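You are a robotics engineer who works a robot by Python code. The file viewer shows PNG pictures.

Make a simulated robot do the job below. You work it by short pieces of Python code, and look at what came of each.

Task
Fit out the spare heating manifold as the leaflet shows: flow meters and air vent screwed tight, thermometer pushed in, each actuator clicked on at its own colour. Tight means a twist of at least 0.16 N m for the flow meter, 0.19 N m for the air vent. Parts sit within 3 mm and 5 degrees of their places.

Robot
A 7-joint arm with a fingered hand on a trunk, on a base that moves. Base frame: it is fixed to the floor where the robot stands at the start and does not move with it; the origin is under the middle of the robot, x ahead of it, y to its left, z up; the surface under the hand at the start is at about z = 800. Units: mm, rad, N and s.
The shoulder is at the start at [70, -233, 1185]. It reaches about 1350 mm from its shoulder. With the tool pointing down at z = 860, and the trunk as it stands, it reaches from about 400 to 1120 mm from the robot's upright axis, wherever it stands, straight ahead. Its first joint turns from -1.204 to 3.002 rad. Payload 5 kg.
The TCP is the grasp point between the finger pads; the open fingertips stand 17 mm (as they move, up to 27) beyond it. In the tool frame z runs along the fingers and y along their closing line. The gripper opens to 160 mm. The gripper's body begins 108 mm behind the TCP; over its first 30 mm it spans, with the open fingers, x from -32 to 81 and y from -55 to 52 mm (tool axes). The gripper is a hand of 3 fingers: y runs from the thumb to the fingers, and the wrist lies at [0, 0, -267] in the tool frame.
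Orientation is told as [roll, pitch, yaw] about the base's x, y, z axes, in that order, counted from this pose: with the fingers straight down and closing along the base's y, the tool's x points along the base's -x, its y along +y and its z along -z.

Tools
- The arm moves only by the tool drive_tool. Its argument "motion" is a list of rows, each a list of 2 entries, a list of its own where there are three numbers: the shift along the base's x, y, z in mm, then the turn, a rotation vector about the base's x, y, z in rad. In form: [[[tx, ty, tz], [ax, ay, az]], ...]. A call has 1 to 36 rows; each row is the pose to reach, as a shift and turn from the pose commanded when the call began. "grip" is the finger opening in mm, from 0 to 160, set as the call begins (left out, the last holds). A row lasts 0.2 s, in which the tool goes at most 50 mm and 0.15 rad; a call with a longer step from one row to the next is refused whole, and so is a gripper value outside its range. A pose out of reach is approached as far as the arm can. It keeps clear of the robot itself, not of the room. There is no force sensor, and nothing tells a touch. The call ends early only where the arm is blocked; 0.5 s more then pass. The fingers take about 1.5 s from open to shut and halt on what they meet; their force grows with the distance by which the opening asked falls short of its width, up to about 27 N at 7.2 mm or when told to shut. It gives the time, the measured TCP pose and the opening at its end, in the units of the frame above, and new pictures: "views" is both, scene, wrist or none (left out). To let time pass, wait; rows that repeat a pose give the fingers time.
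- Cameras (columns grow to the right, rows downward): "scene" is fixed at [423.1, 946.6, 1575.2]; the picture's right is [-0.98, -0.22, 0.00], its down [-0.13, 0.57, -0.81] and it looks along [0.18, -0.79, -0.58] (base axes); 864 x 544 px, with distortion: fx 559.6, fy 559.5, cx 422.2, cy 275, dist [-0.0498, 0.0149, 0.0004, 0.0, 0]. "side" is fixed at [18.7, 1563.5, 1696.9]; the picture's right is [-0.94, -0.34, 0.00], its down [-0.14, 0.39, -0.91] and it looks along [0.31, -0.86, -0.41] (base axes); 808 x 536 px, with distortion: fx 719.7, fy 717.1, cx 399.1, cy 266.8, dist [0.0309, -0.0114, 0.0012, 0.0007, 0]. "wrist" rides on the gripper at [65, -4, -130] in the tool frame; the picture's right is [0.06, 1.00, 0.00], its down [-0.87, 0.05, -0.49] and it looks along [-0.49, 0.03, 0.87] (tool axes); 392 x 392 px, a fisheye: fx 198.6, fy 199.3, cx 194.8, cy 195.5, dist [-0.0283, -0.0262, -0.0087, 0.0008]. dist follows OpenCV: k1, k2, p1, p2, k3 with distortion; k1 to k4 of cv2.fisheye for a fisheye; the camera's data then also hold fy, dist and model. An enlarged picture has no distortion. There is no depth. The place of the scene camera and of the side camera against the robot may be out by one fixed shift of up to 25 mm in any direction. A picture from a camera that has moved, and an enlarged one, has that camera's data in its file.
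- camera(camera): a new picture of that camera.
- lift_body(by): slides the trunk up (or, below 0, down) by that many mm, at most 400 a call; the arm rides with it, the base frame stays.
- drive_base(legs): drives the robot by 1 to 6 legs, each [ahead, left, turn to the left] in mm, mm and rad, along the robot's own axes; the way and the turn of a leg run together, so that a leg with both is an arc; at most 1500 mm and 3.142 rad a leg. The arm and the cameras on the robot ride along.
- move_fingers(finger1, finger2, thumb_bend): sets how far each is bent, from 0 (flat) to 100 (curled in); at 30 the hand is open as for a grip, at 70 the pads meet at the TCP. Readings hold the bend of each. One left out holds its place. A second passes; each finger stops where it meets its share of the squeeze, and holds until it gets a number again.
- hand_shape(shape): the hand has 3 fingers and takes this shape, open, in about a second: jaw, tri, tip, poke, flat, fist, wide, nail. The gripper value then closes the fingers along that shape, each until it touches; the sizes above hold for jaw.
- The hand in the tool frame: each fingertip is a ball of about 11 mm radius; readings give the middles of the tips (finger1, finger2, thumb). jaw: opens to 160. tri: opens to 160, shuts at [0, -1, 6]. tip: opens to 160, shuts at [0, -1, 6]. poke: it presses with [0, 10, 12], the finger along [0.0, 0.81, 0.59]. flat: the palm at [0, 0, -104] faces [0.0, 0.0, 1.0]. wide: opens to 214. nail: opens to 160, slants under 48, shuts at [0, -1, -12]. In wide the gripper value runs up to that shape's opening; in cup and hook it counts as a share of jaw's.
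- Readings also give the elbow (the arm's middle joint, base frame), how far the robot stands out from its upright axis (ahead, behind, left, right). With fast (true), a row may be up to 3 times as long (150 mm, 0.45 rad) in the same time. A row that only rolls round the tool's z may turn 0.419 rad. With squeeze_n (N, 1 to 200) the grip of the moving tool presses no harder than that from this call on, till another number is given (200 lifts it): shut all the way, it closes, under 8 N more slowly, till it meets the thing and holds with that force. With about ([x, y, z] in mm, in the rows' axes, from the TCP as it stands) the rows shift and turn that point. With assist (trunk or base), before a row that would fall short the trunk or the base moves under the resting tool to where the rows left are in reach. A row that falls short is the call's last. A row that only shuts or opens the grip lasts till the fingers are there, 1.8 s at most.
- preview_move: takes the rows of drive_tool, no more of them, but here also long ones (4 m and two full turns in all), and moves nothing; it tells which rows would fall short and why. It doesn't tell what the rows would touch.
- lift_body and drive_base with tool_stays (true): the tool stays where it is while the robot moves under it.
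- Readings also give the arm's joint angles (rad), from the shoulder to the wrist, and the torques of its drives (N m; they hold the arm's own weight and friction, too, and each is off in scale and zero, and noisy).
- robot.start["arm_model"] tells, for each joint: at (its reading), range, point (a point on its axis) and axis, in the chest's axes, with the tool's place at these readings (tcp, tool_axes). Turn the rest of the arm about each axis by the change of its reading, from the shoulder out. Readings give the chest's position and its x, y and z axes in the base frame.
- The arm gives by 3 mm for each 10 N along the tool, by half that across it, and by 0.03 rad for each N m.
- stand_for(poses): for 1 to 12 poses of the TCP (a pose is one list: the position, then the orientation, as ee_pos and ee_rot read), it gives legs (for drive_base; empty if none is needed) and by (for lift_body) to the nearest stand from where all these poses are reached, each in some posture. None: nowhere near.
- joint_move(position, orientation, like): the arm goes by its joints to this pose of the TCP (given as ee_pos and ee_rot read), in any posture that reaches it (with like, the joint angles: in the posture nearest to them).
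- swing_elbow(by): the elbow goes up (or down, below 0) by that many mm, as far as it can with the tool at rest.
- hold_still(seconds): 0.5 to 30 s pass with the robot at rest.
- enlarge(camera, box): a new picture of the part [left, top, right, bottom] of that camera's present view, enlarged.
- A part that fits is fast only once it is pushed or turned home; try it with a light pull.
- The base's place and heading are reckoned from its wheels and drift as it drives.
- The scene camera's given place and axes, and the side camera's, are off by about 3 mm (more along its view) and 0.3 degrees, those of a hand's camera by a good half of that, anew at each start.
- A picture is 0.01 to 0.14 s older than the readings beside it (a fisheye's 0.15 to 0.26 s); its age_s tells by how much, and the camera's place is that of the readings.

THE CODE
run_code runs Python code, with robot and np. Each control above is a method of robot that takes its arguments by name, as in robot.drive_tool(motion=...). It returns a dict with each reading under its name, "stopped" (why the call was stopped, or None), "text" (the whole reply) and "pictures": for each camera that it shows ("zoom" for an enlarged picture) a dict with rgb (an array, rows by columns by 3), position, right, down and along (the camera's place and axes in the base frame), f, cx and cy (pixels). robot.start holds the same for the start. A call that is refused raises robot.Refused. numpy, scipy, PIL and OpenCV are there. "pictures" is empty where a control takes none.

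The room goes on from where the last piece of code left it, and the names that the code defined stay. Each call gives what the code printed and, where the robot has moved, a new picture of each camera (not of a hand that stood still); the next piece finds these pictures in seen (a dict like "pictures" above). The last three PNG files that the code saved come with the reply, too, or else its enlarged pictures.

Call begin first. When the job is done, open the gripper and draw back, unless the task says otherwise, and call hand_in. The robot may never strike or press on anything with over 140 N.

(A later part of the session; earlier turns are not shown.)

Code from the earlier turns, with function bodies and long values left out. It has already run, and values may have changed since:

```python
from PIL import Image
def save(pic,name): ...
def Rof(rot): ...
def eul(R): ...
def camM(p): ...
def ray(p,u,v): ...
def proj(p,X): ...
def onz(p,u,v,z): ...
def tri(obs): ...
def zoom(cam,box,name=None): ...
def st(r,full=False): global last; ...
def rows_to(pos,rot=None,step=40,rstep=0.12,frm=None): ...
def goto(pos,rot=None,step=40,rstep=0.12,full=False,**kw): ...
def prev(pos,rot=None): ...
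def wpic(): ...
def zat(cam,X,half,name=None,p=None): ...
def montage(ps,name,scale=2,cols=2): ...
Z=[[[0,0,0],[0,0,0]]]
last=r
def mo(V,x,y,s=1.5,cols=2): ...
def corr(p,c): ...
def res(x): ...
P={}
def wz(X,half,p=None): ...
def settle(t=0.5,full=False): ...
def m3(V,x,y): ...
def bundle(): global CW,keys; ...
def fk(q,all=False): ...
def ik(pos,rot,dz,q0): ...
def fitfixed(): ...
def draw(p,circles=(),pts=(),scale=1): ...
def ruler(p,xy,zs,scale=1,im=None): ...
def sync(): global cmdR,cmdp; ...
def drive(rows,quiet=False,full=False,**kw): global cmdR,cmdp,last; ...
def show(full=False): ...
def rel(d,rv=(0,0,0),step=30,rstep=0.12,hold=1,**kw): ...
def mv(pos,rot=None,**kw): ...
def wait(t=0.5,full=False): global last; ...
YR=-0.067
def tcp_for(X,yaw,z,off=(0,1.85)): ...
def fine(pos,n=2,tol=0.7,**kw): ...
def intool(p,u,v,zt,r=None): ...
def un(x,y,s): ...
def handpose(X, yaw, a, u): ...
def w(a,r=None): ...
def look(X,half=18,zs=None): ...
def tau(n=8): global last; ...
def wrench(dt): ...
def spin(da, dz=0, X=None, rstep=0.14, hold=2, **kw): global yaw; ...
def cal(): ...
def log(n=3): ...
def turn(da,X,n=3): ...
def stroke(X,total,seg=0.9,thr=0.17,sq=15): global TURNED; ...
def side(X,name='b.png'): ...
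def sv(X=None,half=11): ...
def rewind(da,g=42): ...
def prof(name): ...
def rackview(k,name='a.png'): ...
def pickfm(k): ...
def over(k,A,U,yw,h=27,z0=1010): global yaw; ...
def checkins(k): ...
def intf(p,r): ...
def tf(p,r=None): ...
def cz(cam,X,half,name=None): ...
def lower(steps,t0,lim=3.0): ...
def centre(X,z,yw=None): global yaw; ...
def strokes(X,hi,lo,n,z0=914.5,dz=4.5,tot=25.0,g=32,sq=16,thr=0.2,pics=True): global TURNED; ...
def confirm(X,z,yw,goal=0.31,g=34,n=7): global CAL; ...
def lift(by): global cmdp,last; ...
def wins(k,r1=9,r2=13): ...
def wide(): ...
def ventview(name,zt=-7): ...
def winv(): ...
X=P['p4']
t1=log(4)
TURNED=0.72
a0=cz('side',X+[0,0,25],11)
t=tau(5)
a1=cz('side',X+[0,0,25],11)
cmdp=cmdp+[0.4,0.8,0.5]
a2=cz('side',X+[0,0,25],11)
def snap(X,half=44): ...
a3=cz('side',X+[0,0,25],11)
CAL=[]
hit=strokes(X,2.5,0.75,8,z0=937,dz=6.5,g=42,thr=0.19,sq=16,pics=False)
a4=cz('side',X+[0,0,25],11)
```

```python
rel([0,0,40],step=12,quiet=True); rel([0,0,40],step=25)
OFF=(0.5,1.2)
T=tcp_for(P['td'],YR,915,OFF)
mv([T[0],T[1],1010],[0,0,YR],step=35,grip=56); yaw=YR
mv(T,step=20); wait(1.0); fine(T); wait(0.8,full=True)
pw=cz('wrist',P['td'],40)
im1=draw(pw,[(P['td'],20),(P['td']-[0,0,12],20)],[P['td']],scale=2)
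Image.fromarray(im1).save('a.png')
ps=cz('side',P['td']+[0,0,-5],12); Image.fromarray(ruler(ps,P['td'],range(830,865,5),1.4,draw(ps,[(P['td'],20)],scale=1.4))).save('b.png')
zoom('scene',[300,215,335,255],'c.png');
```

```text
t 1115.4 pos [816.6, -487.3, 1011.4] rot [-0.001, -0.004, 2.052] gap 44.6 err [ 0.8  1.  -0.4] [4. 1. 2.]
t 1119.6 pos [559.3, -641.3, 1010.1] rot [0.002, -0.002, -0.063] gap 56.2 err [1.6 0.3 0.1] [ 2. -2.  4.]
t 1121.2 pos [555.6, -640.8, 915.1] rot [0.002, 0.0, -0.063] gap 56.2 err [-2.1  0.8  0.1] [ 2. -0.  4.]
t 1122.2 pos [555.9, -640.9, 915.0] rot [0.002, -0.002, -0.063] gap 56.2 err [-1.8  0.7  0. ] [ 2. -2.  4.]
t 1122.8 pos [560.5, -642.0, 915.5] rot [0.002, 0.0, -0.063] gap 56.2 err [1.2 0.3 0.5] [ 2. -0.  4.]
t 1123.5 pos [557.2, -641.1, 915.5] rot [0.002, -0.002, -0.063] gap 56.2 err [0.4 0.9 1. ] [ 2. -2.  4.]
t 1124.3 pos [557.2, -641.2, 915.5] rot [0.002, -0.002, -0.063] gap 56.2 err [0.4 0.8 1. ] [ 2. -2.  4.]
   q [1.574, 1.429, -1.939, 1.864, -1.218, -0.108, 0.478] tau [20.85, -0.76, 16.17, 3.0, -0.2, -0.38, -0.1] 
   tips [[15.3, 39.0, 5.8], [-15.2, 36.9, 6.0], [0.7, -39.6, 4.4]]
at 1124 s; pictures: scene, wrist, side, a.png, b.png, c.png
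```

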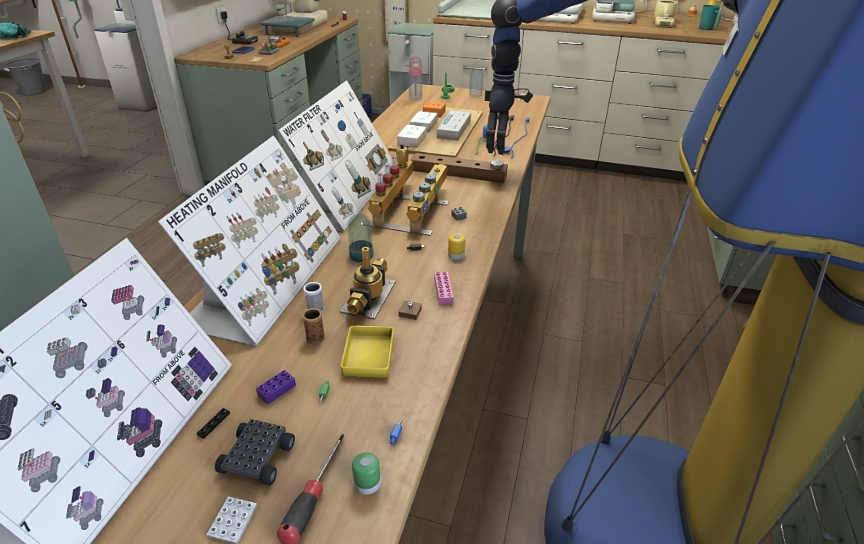

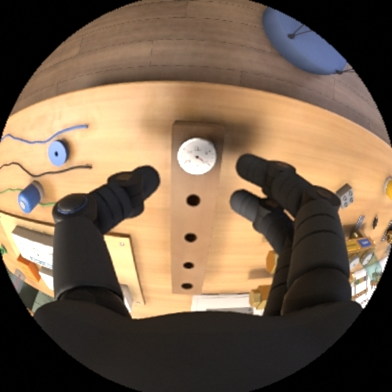

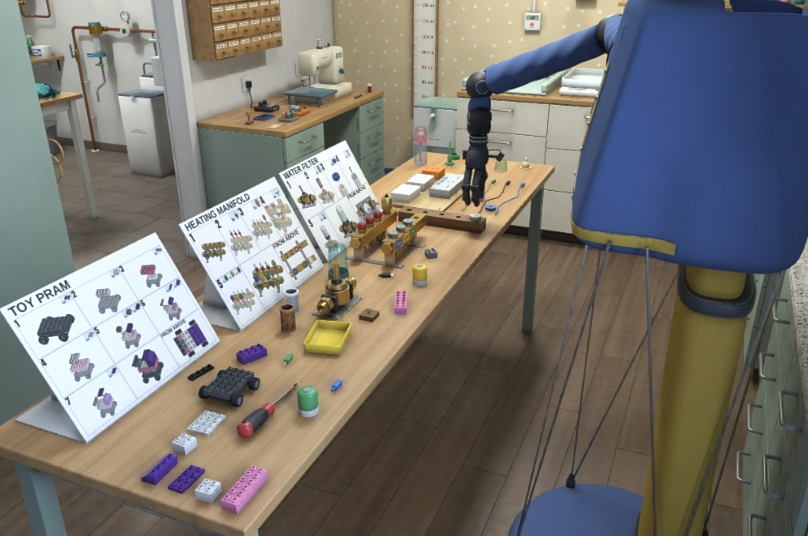

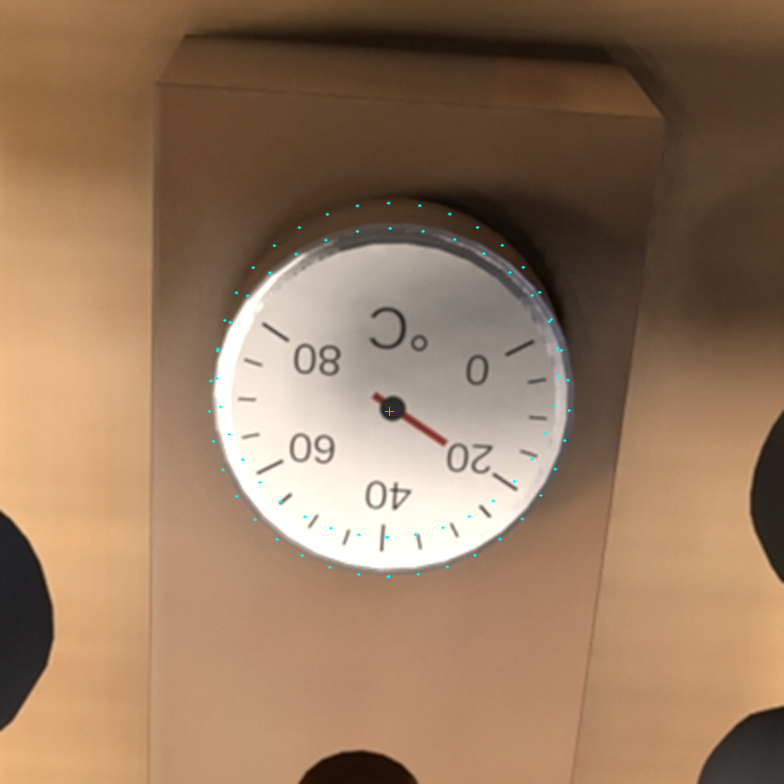

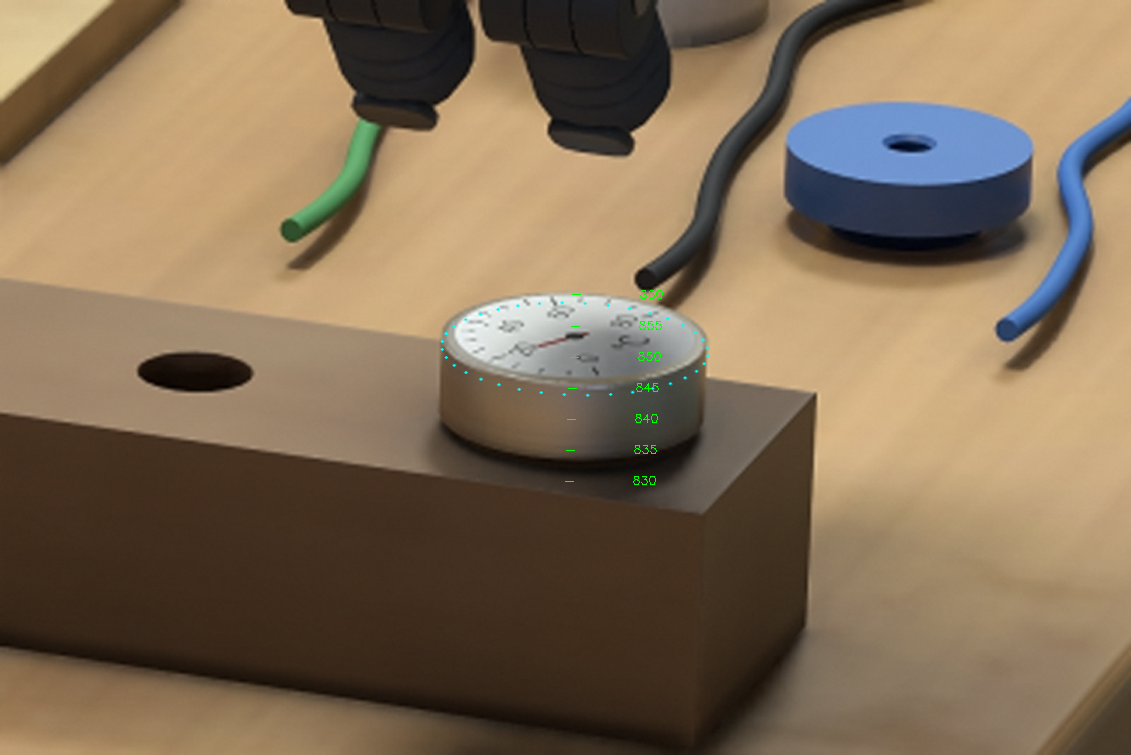

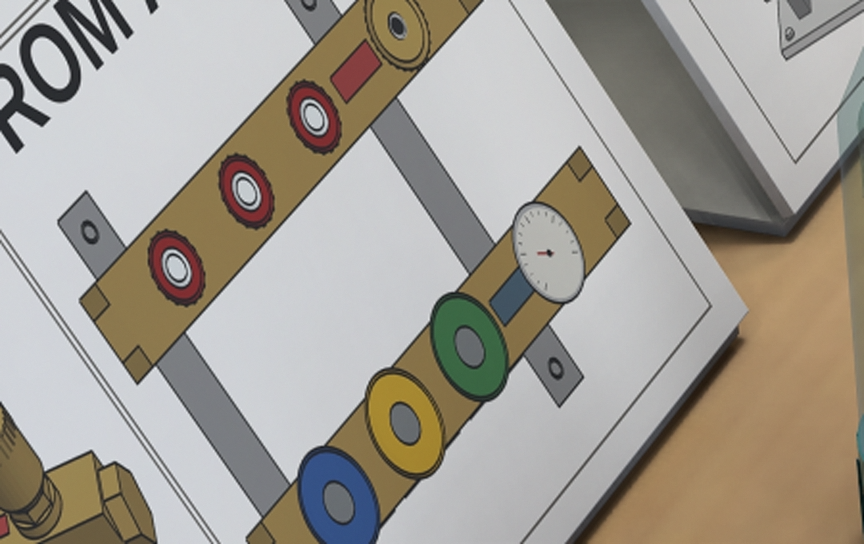

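```python
P['td']=np.array([557.1,-640.0,852.3]); OFF=(0.3,1.8)
cmdp=cmdp+[0,0.7,0.6]
T=tcp_for(P['td'],YR,857.5,OFF)
mv(T+[0,0,18],[0,0,YR],step=12,grip=47); wait(0.8); fine(T+[0,0,18]); t0=tau(5)
lower([10,4,2,2],t0,lim=2.5); show(True)
def dialview(name=None,zt=None):
    zt=last['ee_pos'][2]-852.3 if zt is None else zt
    pw=cz('wrist',w([0,2,zt]),55)
    im=draw(pw,[(w([*OFF,zt]),20),(w([*OFF,zt+13]),20)],[w([*OFF,zt])],scale=2)
    if name: Image.fromarray(im).save(name)
    return pw,im
dialview('a.png')
ps=cz('side',P['td']+[0,0,-5],14); Image.fromarray(draw(ps,scale=1.4)).save('b.png')
```

```text
t 1125.7 pos [558.1, -640.3, 874.1] rot [0.002, 0.0, -0.063] gap 46.5 err [ 0.8  1.5 -1.4] [ 2. -0.  4.]
t 1126.5 pos [558.1, -640.1, 874.1] rot [0.002, -0.002, -0.063] gap 46.4 err [ 0.8  1.7 -1.4] [ 2. -2.  4.]
t 1127.4 pos [555.6, -642.6, 875.5] rot [0.002, -0.002, -0.063] gap 46.4 err [-0.9  0.8 -1.3] [ 2. -2.  4.]
t 1128.0 pos [557.6, -641.7, 874.8] rot [0.002, -0.002, -0.063] gap 46.4 err [-0.5  1.  -2. ] [ 2. -2.  4.]
[558.1, -641.8, 866.8] cmd z 866.8 F [-0.05 -0.08 -0.85]
[557.3, -641.3, 861.6] cmd z 862.8 F [-0.06  0.23  0.03]
[558.6, -641.4, 860.2] cmd z 860.8 F [-0.09  0.36 -0.67]
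[559.4, -642.0, 857.8] cmd z 858.8 F [ 0.01  0.14 -0.09]
t 1140.5 pos [559.4, -642.0, 857.8] rot [0.002, -0.002, -0.063] gap 46.4 err [ 1.3  0.7 -1. ] [ 2. -2.  4.]
   q [1.477, 1.388, -1.958, 1.808, -1.105, -0.131, 0.456] tau [21.12, 2.04, 15.81, 2.35, -0.23, -0.28, -0.05] 
   tips [[14.8, 34.2, 6.5], [-15.4, 34.1, 6.6], [-0.2, -35.4, 5.4]]
at 1141 s; pictures: scene, wrist, side, a.png, b.png
```

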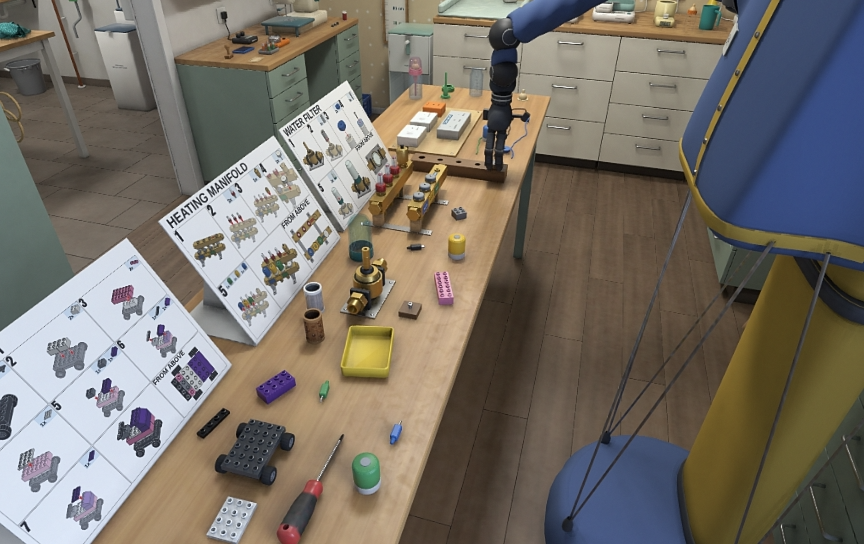

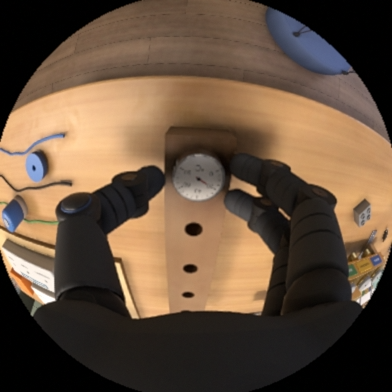

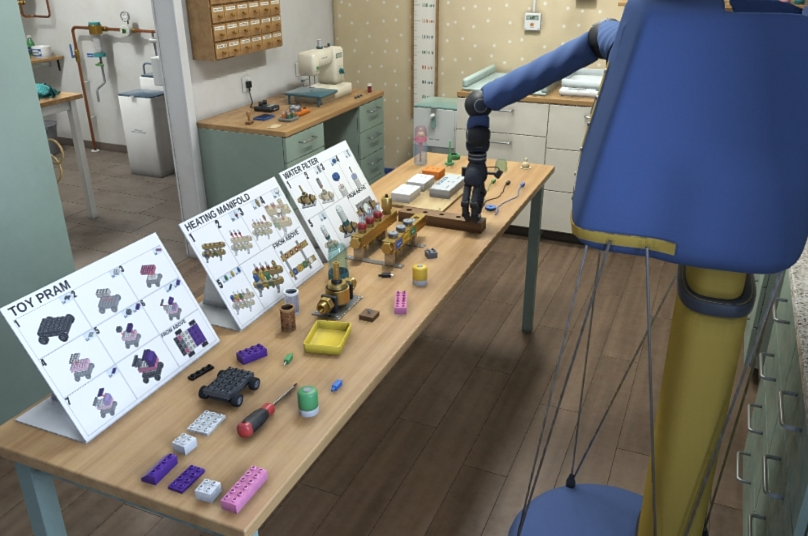

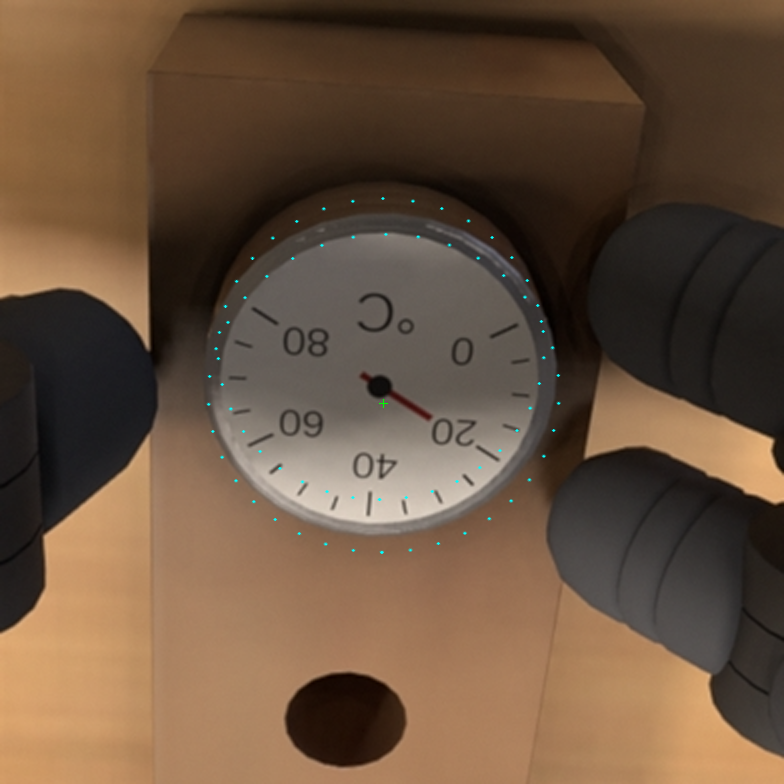

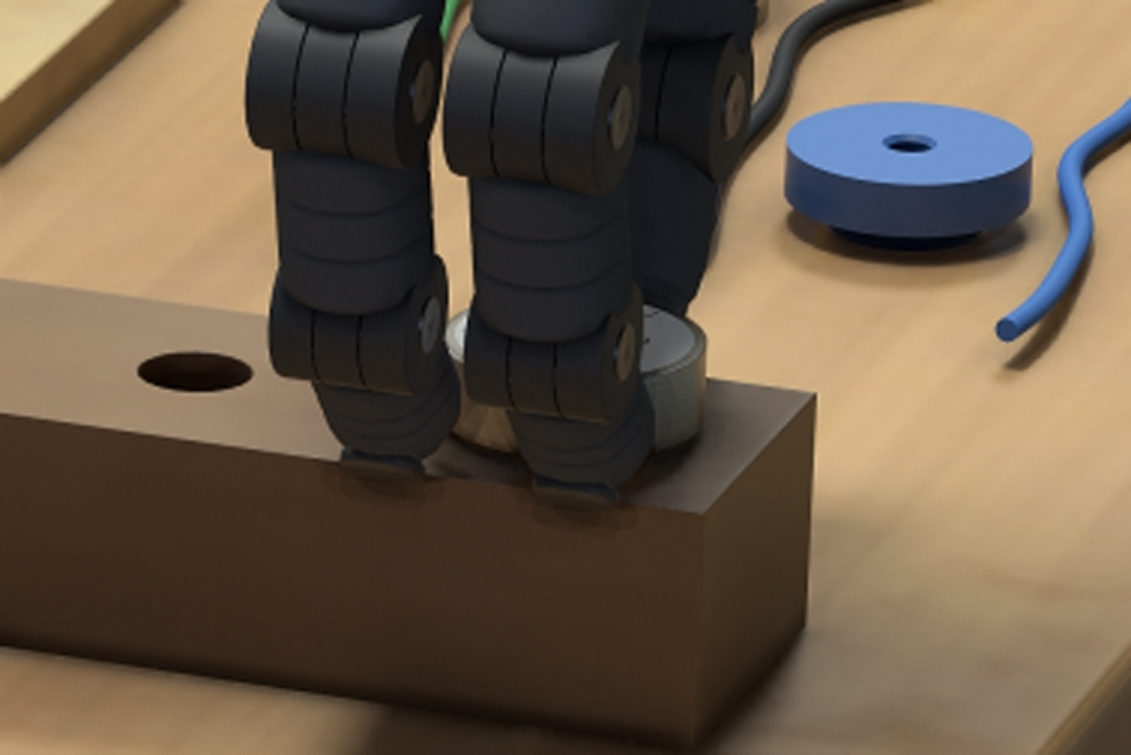

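```python
rel([-2.0,0,-1.2],hold=3); t=tau(3); print(wrench(t-t0)); _,i1=dialview()
drive(Z,grip=40); t=tau(3); print(wrench(t-t0))
drive(Z,grip=0,squeeze_n=12); t=tau(3); print(wrench(t-t0)); show(True); _,i2=dialview()
montage([i1,i2],'a.png',1)
ps=cz('side',P['td']+[0,0,-5],14); Image.fromarray(draw(ps,scale=1.4)).save('b.png')
```

```text
t 1141.4 pos [557.8, -642.3, 855.3] rot [0.002, -0.002, -0.063] gap 46.4 err [ 1.7  0.4 -2.3] [ 2. -2.  4.]
[-0.16  0.21  0.26]
t 1143.8 pos [557.9, -642.1, 855.4] rot [0.003, -0.002, -0.063] gap 39.3 err [ 1.8  0.6 -2.2] [ 3. -2.  4.]
[ 0.18  0.26 -0.18]
t 1150.5 pos [557.9, -642.0, 855.8] rot [0.004, -0.002, -0.062] gap 34.2 err [ 1.8  0.7 -1.8] [ 4. -2.  5.]
[0.02 1.7  1.92]
t 1152.2 pos [557.9, -642.0, 855.8] rot [0.004, -0.002, -0.062] gap 34.2 err [ 1.8  0.7 -1.8] [ 4. -2.  5.]
   q [1.475, 1.391, -1.958, 1.812, -1.1, -0.129, 0.454] tau [20.31, 2.52, 15.17, 0.89, -0.51, -0.69, -0.04] 
   tips [[15.0, 29.8, 7.3], [-15.0, 29.4, 7.1], [0.7, -26.5, 4.7]]
at 1153 s; pictures: scene, wrist, side, a.png, b.png
```

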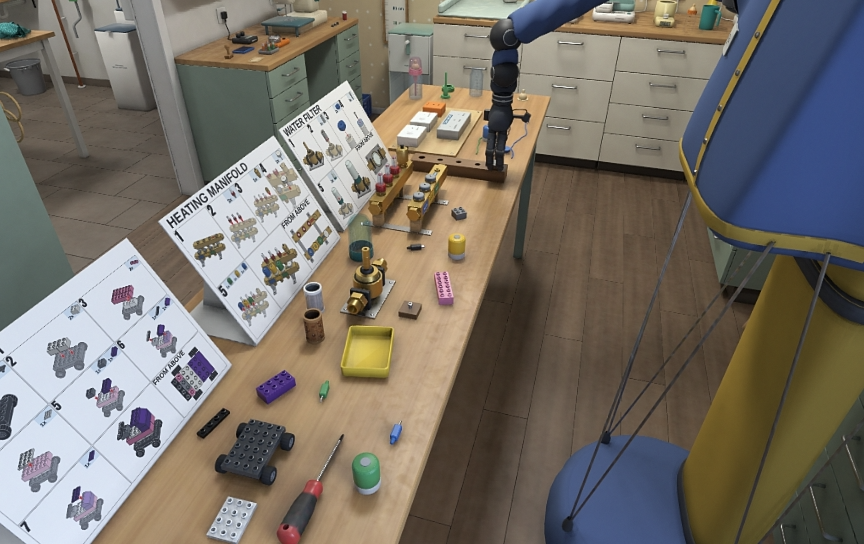

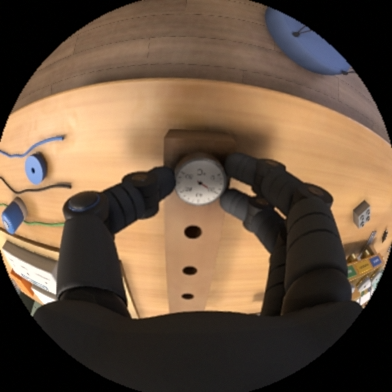

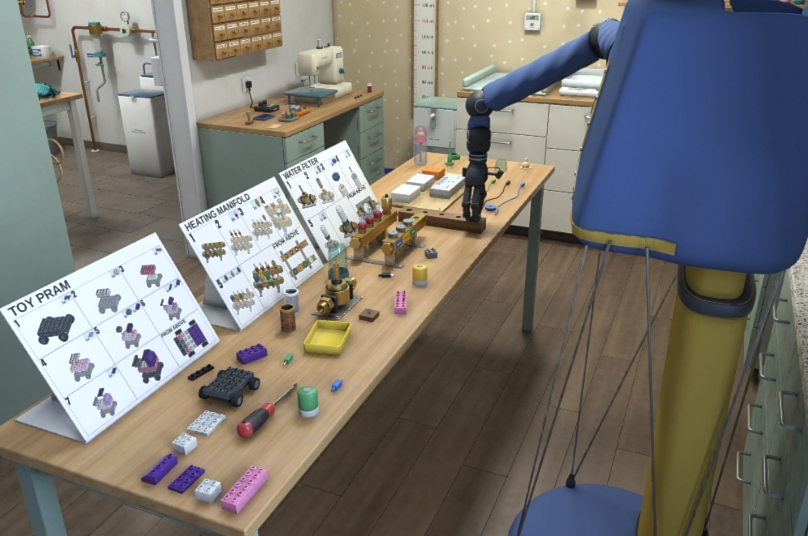

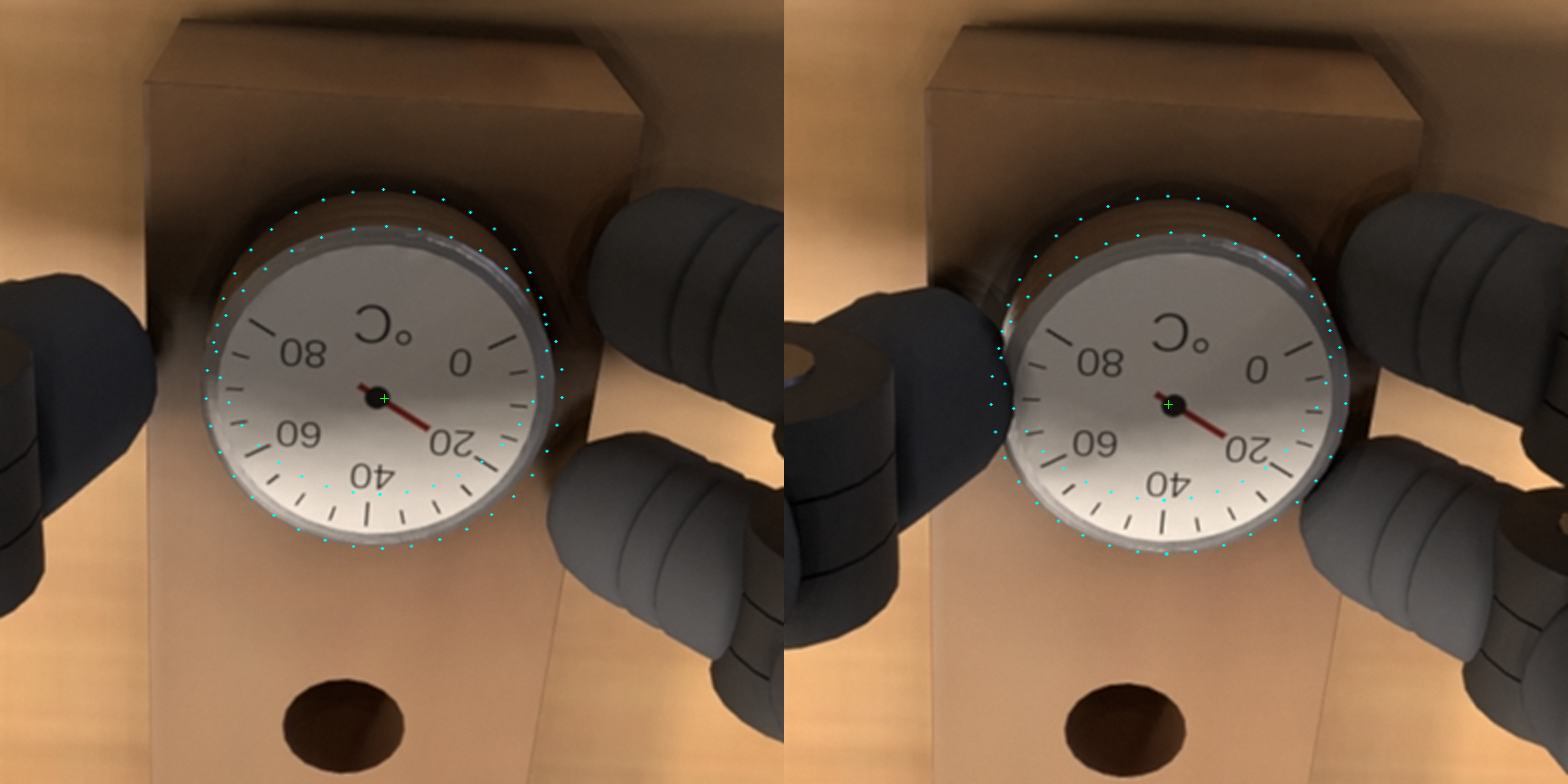

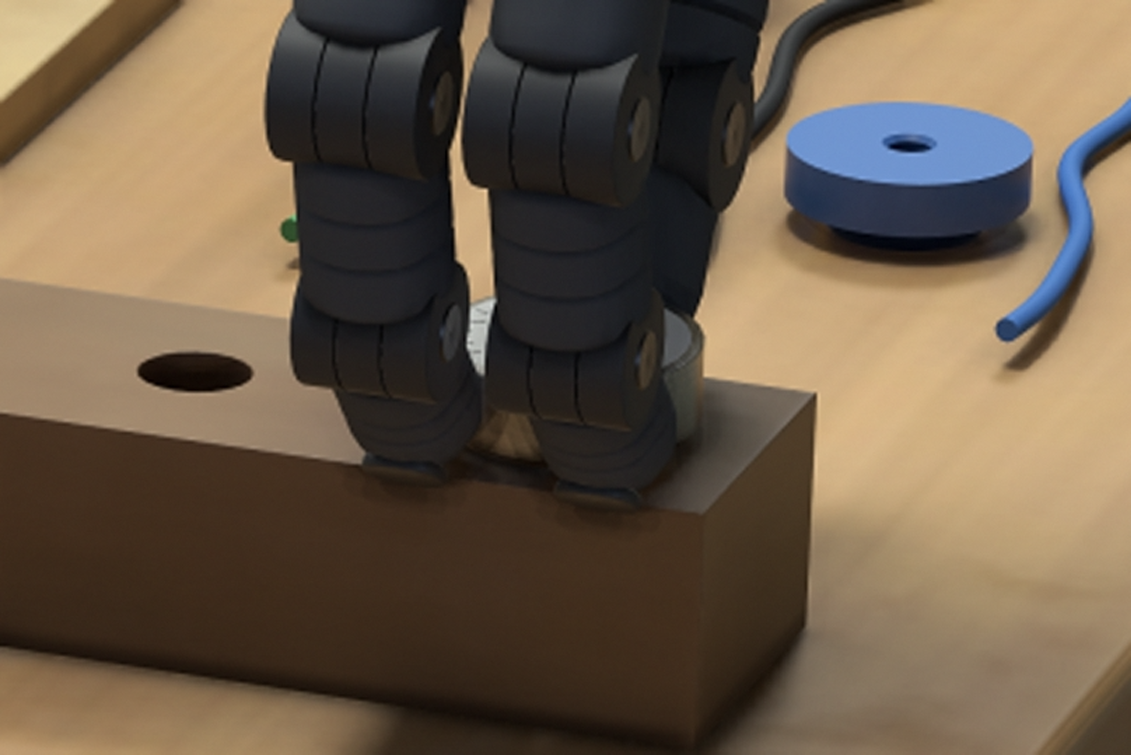

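```python
drive(Z,grip=44); rel([0,-0.3,1.6],hold=3); wait(0.5)
drive(Z,grip=0,squeeze_n=12); t=tau(3); print(wrench(t-t0)); show(True); _,i2=dialview('a.png')
ps=cz('side',P['td']+[0,0,-5],14); Image.fromarray(draw(ps,scale=1.4)).save('b.png')
```

```text
t 1156.0 pos [557.7, -642.5, 855.3] rot [0.004, -0.001, -0.063] gap 45.2 err [ 1.6  0.2 -2.3] [ 4. -1.  4.]
t 1156.9 pos [557.6, -642.2, 857.6] rot [0.004, -0.001, -0.063] gap 44.8 err [ 1.5  0.8 -1.6] [ 4. -1.  4.]
t 1157.4 pos [557.5, -642.3, 857.5] rot [0.004, -0.001, -0.063] gap 44.8 err [ 1.4  0.7 -1.7] [ 4. -1.  4.]
t 1158.5 pos [557.5, -642.4, 857.4] rot [0.004, -0.001, -0.063] gap 32.2 err [ 1.4  0.6 -1.8] [ 4. -1.  4.]
[-0.17 -0.06  1.09]
t 1160.0 pos [557.5, -642.3, 857.4] rot [0.004, -0.001, -0.063] gap 30.9 err [ 1.4  0.7 -1.8] [ 4. -1.  4.]
   q [1.475, 1.393, -1.957, 1.813, -1.105, -0.133, 0.456] tau [21.42, 1.47, 15.05, 3.43, -0.17, -0.31, -0.07] 
   tips [[14.8, 27.5, 6.2], [-15.5, 26.4, 6.3], [-0.3, -27.6, 4.5]]
at 1160 s; pictures: scene, wrist, side, a.png, b.png
```

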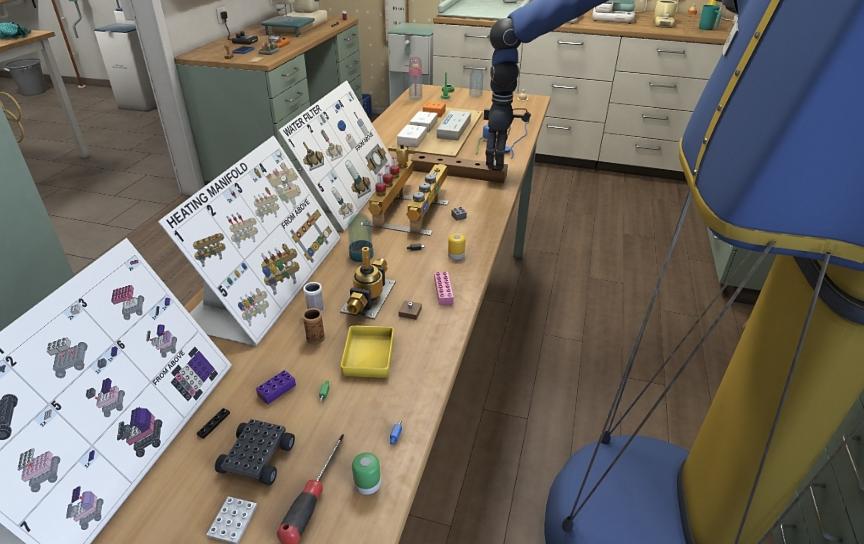

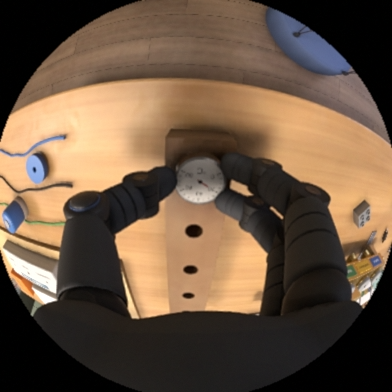

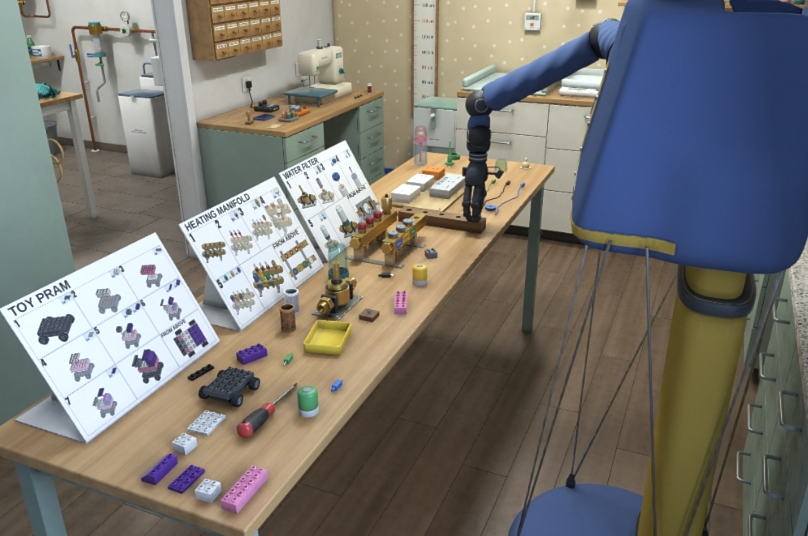

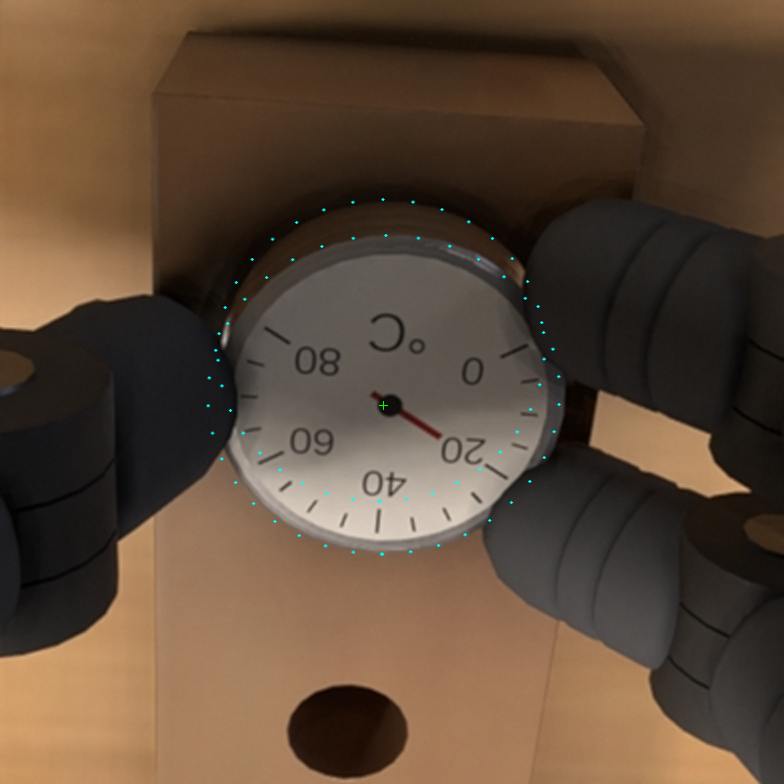

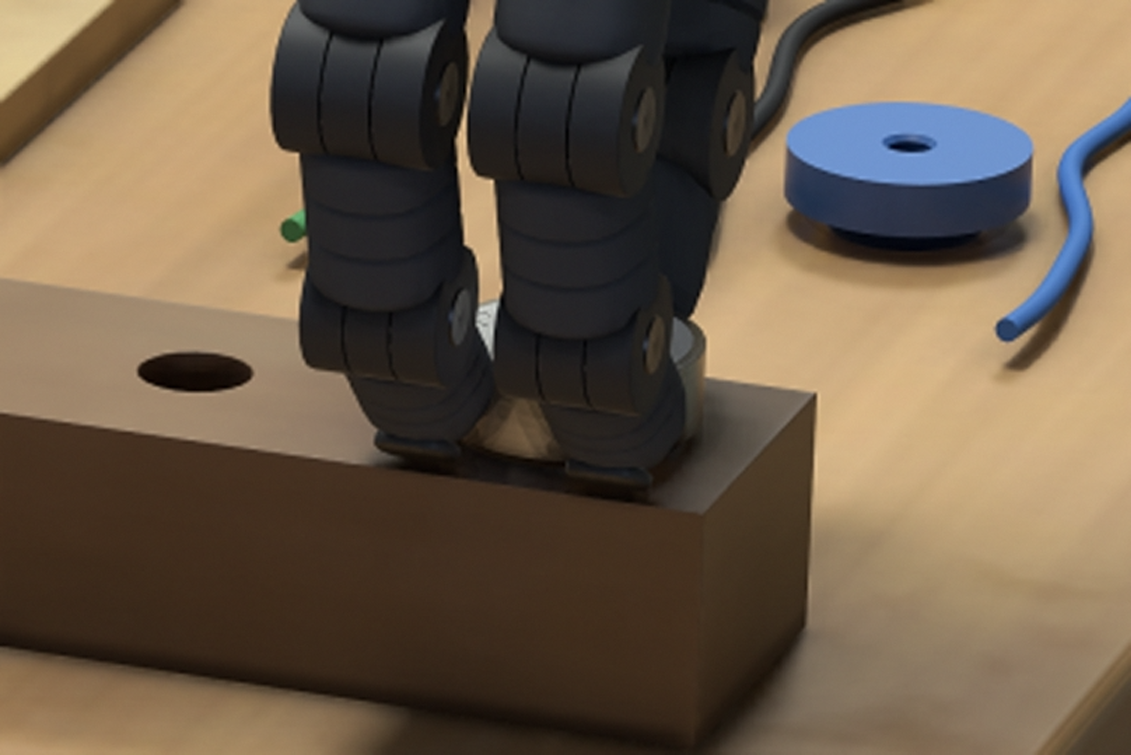

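```python
ZT=5.1
rel([0,0,12],step=2); wait(0.5); _,i1=dialview(zt=ZT); wait(8,True); _,i2=dialview(zt=ZT)
montage([i1,i2],'a.png',1)
ps=cz('side',P['td']+[0,0,0],14); Image.fromarray(draw(ps,scale=1.4)).save('b.png')
```

```text
t 1161.5 pos [556.9, -641.3, 868.4] rot [0.004, -0.001, -0.063] gap 30.9 err [ 0.8  1.7 -2.8] [ 4. -1.  4.]
t 1162.0 pos [557.1, -641.3, 868.3] rot [0.004, -0.001, -0.063] gap 30.9 err [ 1.   1.7 -2.9] [ 4. -1.  4.]
t 1170.0 pos [557.1, -641.3, 868.3] rot [0.004, -0.001, -0.063] gap 30.9 err [ 1.   1.7 -2.9] [ 4. -1.  4.]
   q [1.487, 1.401, -1.943, 1.824, -1.131, -0.129, 0.461] tau [21.19, 1.23, 16.39, 2.91, -0.1, -0.33, 0.0] 
   tips [[14.8, 27.5, 6.2], [-15.5, 26.4, 6.3], [-0.3, -27.6, 4.5]]
at 1170 s; pictures: scene, wrist, side, a.png, b.png
```

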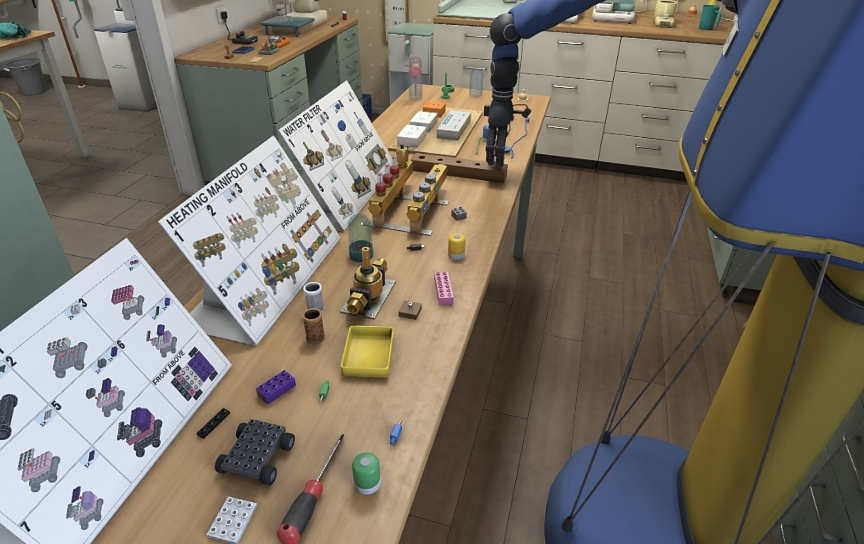

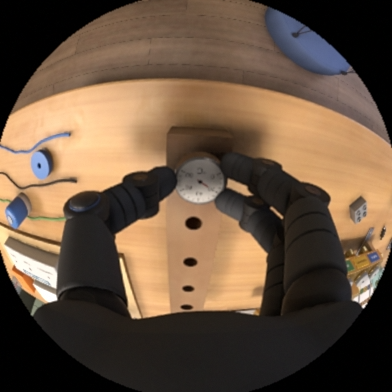

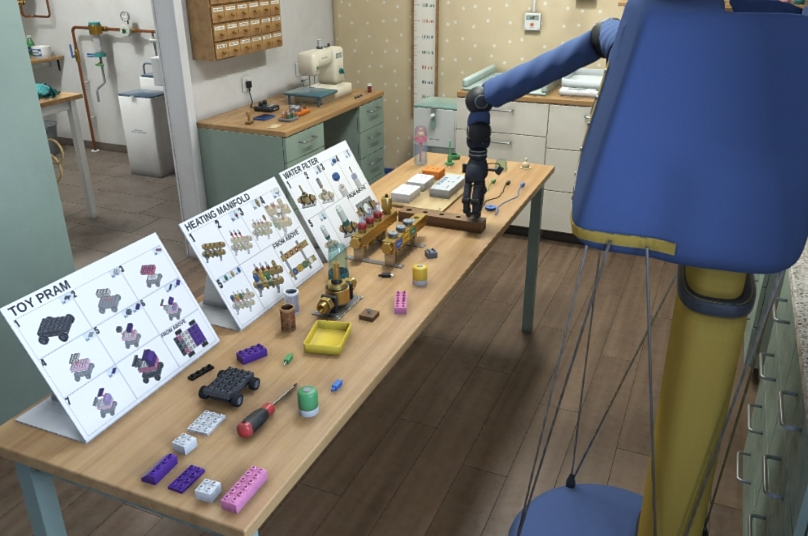

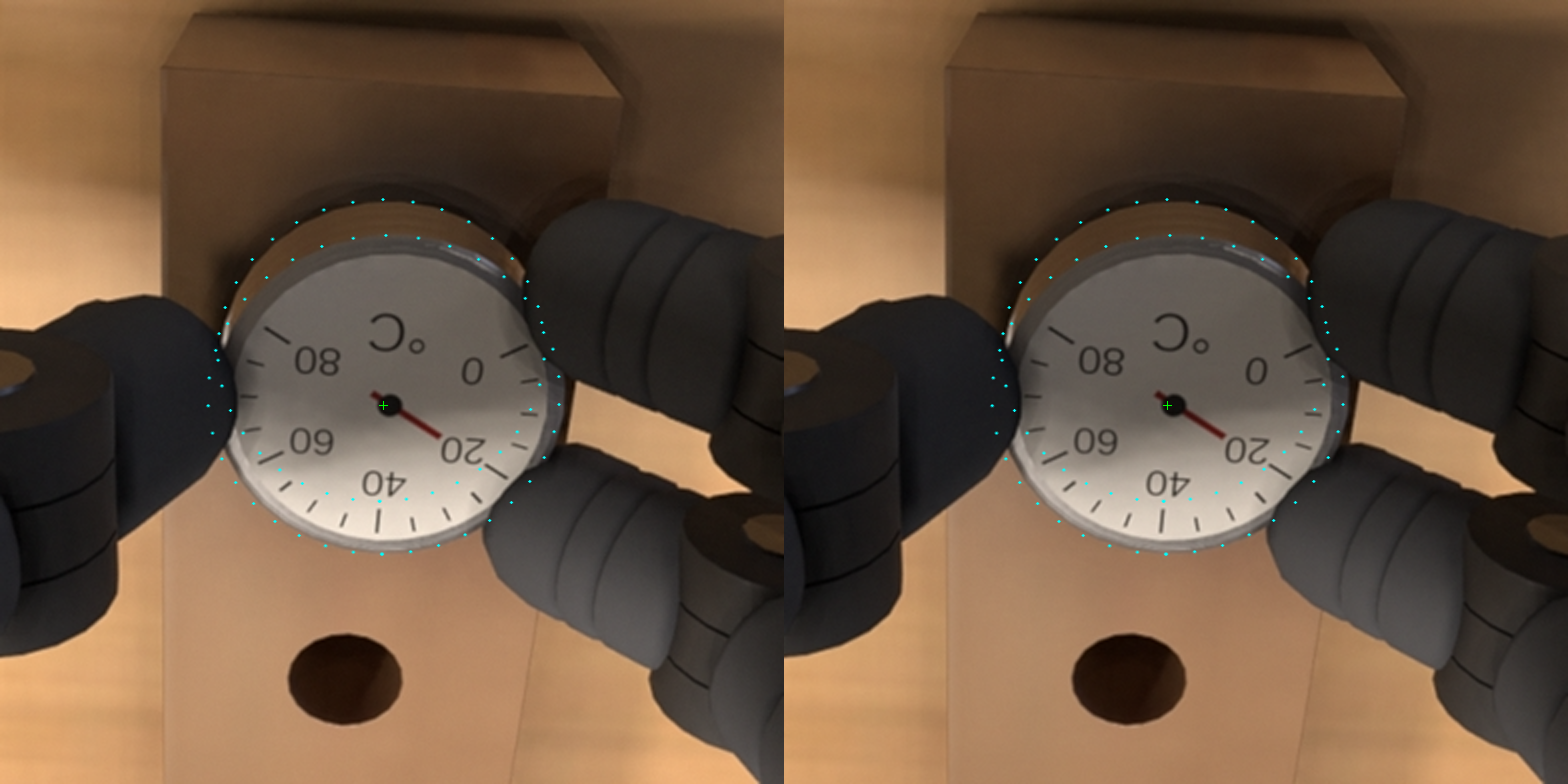

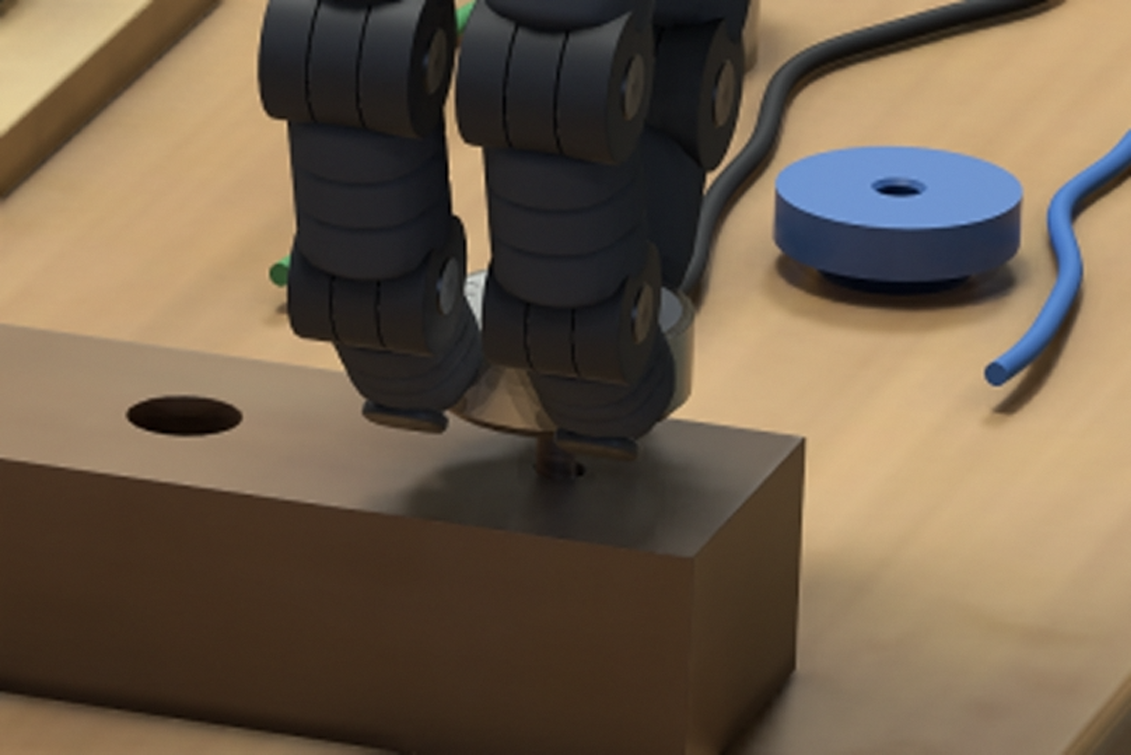

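```python
rel([0,0,30],step=4); rel([0,0,50],step=12); cmdp=cmdp+[0.8,1.0,-1.8]
mv([640,-560,960],step=15); wait(1.0)
A0=np.array([0.3,2.5,ZT])
def stemview():
    X=w(A0); out=[]
    for cam in ('scene','side'):
        ps=cz(cam,X+[0,0,-22],12); im=draw(ps,[(w(A0+[0,0,13]),20)],[w(A0+[0,0,d]) for d in (13,23,33,43,53)],scale=1.0); out.append(im[:539,154:654])
    return out
o1=stemview(); _,i1=dialview(zt=ZT)
mv(cmdp,[0,0,YR+np.pi/2],rstep=0.1); wait(1.0); o2=stemview()
mv(cmdp,[0,0,YR],rstep=0.1); wait(0.6); _,i2=dialview(zt=ZT)
montage(o1+o2,'a.png',1.4); montage([i1,i2],'b.png',0.8)
```

```text
t 1171.9 pos [556.0, -643.0, 900.1] rot [0.004, -0.001, -0.063] gap 30.9 err [-0.1 -0.  -1.1] [ 4. -1.  4.]
t 1173.7 pos [555.9, -644.1, 950.7] rot [0.004, -0.001, -0.063] gap 30.9 err [-0.2 -1.1 -0.5] [ 4. -1.  4.]
t 1175.9 pos [639.5, -562.2, 959.9] rot [0.004, 0.001, -0.063] gap 30.9 err [-0.5 -2.2 -0.1] [4. 1. 4.]
t 1176.9 pos [639.9, -561.9, 960.0] rot [0.004, -0.001, -0.063] gap 30.9 err [-0.1 -1.9  0. ] [ 4. -1.  4.]
t 1180.4 pos [638.0, -559.6, 960.6] rot [0.001, -0.005, 1.505] gap 30.9 err [-2.   0.4  0.6] [5. 1. 1.]
t 1181.4 pos [638.0, -559.7, 960.6] rot [0.001, -0.005, 1.501] gap 30.9 err [-2.   0.3  0.6] [ 5.  1. -3.]
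t 1185.3 pos [640.2, -560.1, 960.0] rot [0.002, -0.003, -0.065] gap 30.9 err [ 0.2 -0.1  0. ] [ 2. -3.  2.]
t 1185.9 pos [640.0, -560.2, 959.9] rot [0.002, -0.003, -0.065] gap 30.9 err [ 0.  -0.2 -0.1] [ 2. -3.  2.]
at 1186 s; pictures: scene, wrist, side, a.png, b.png
```

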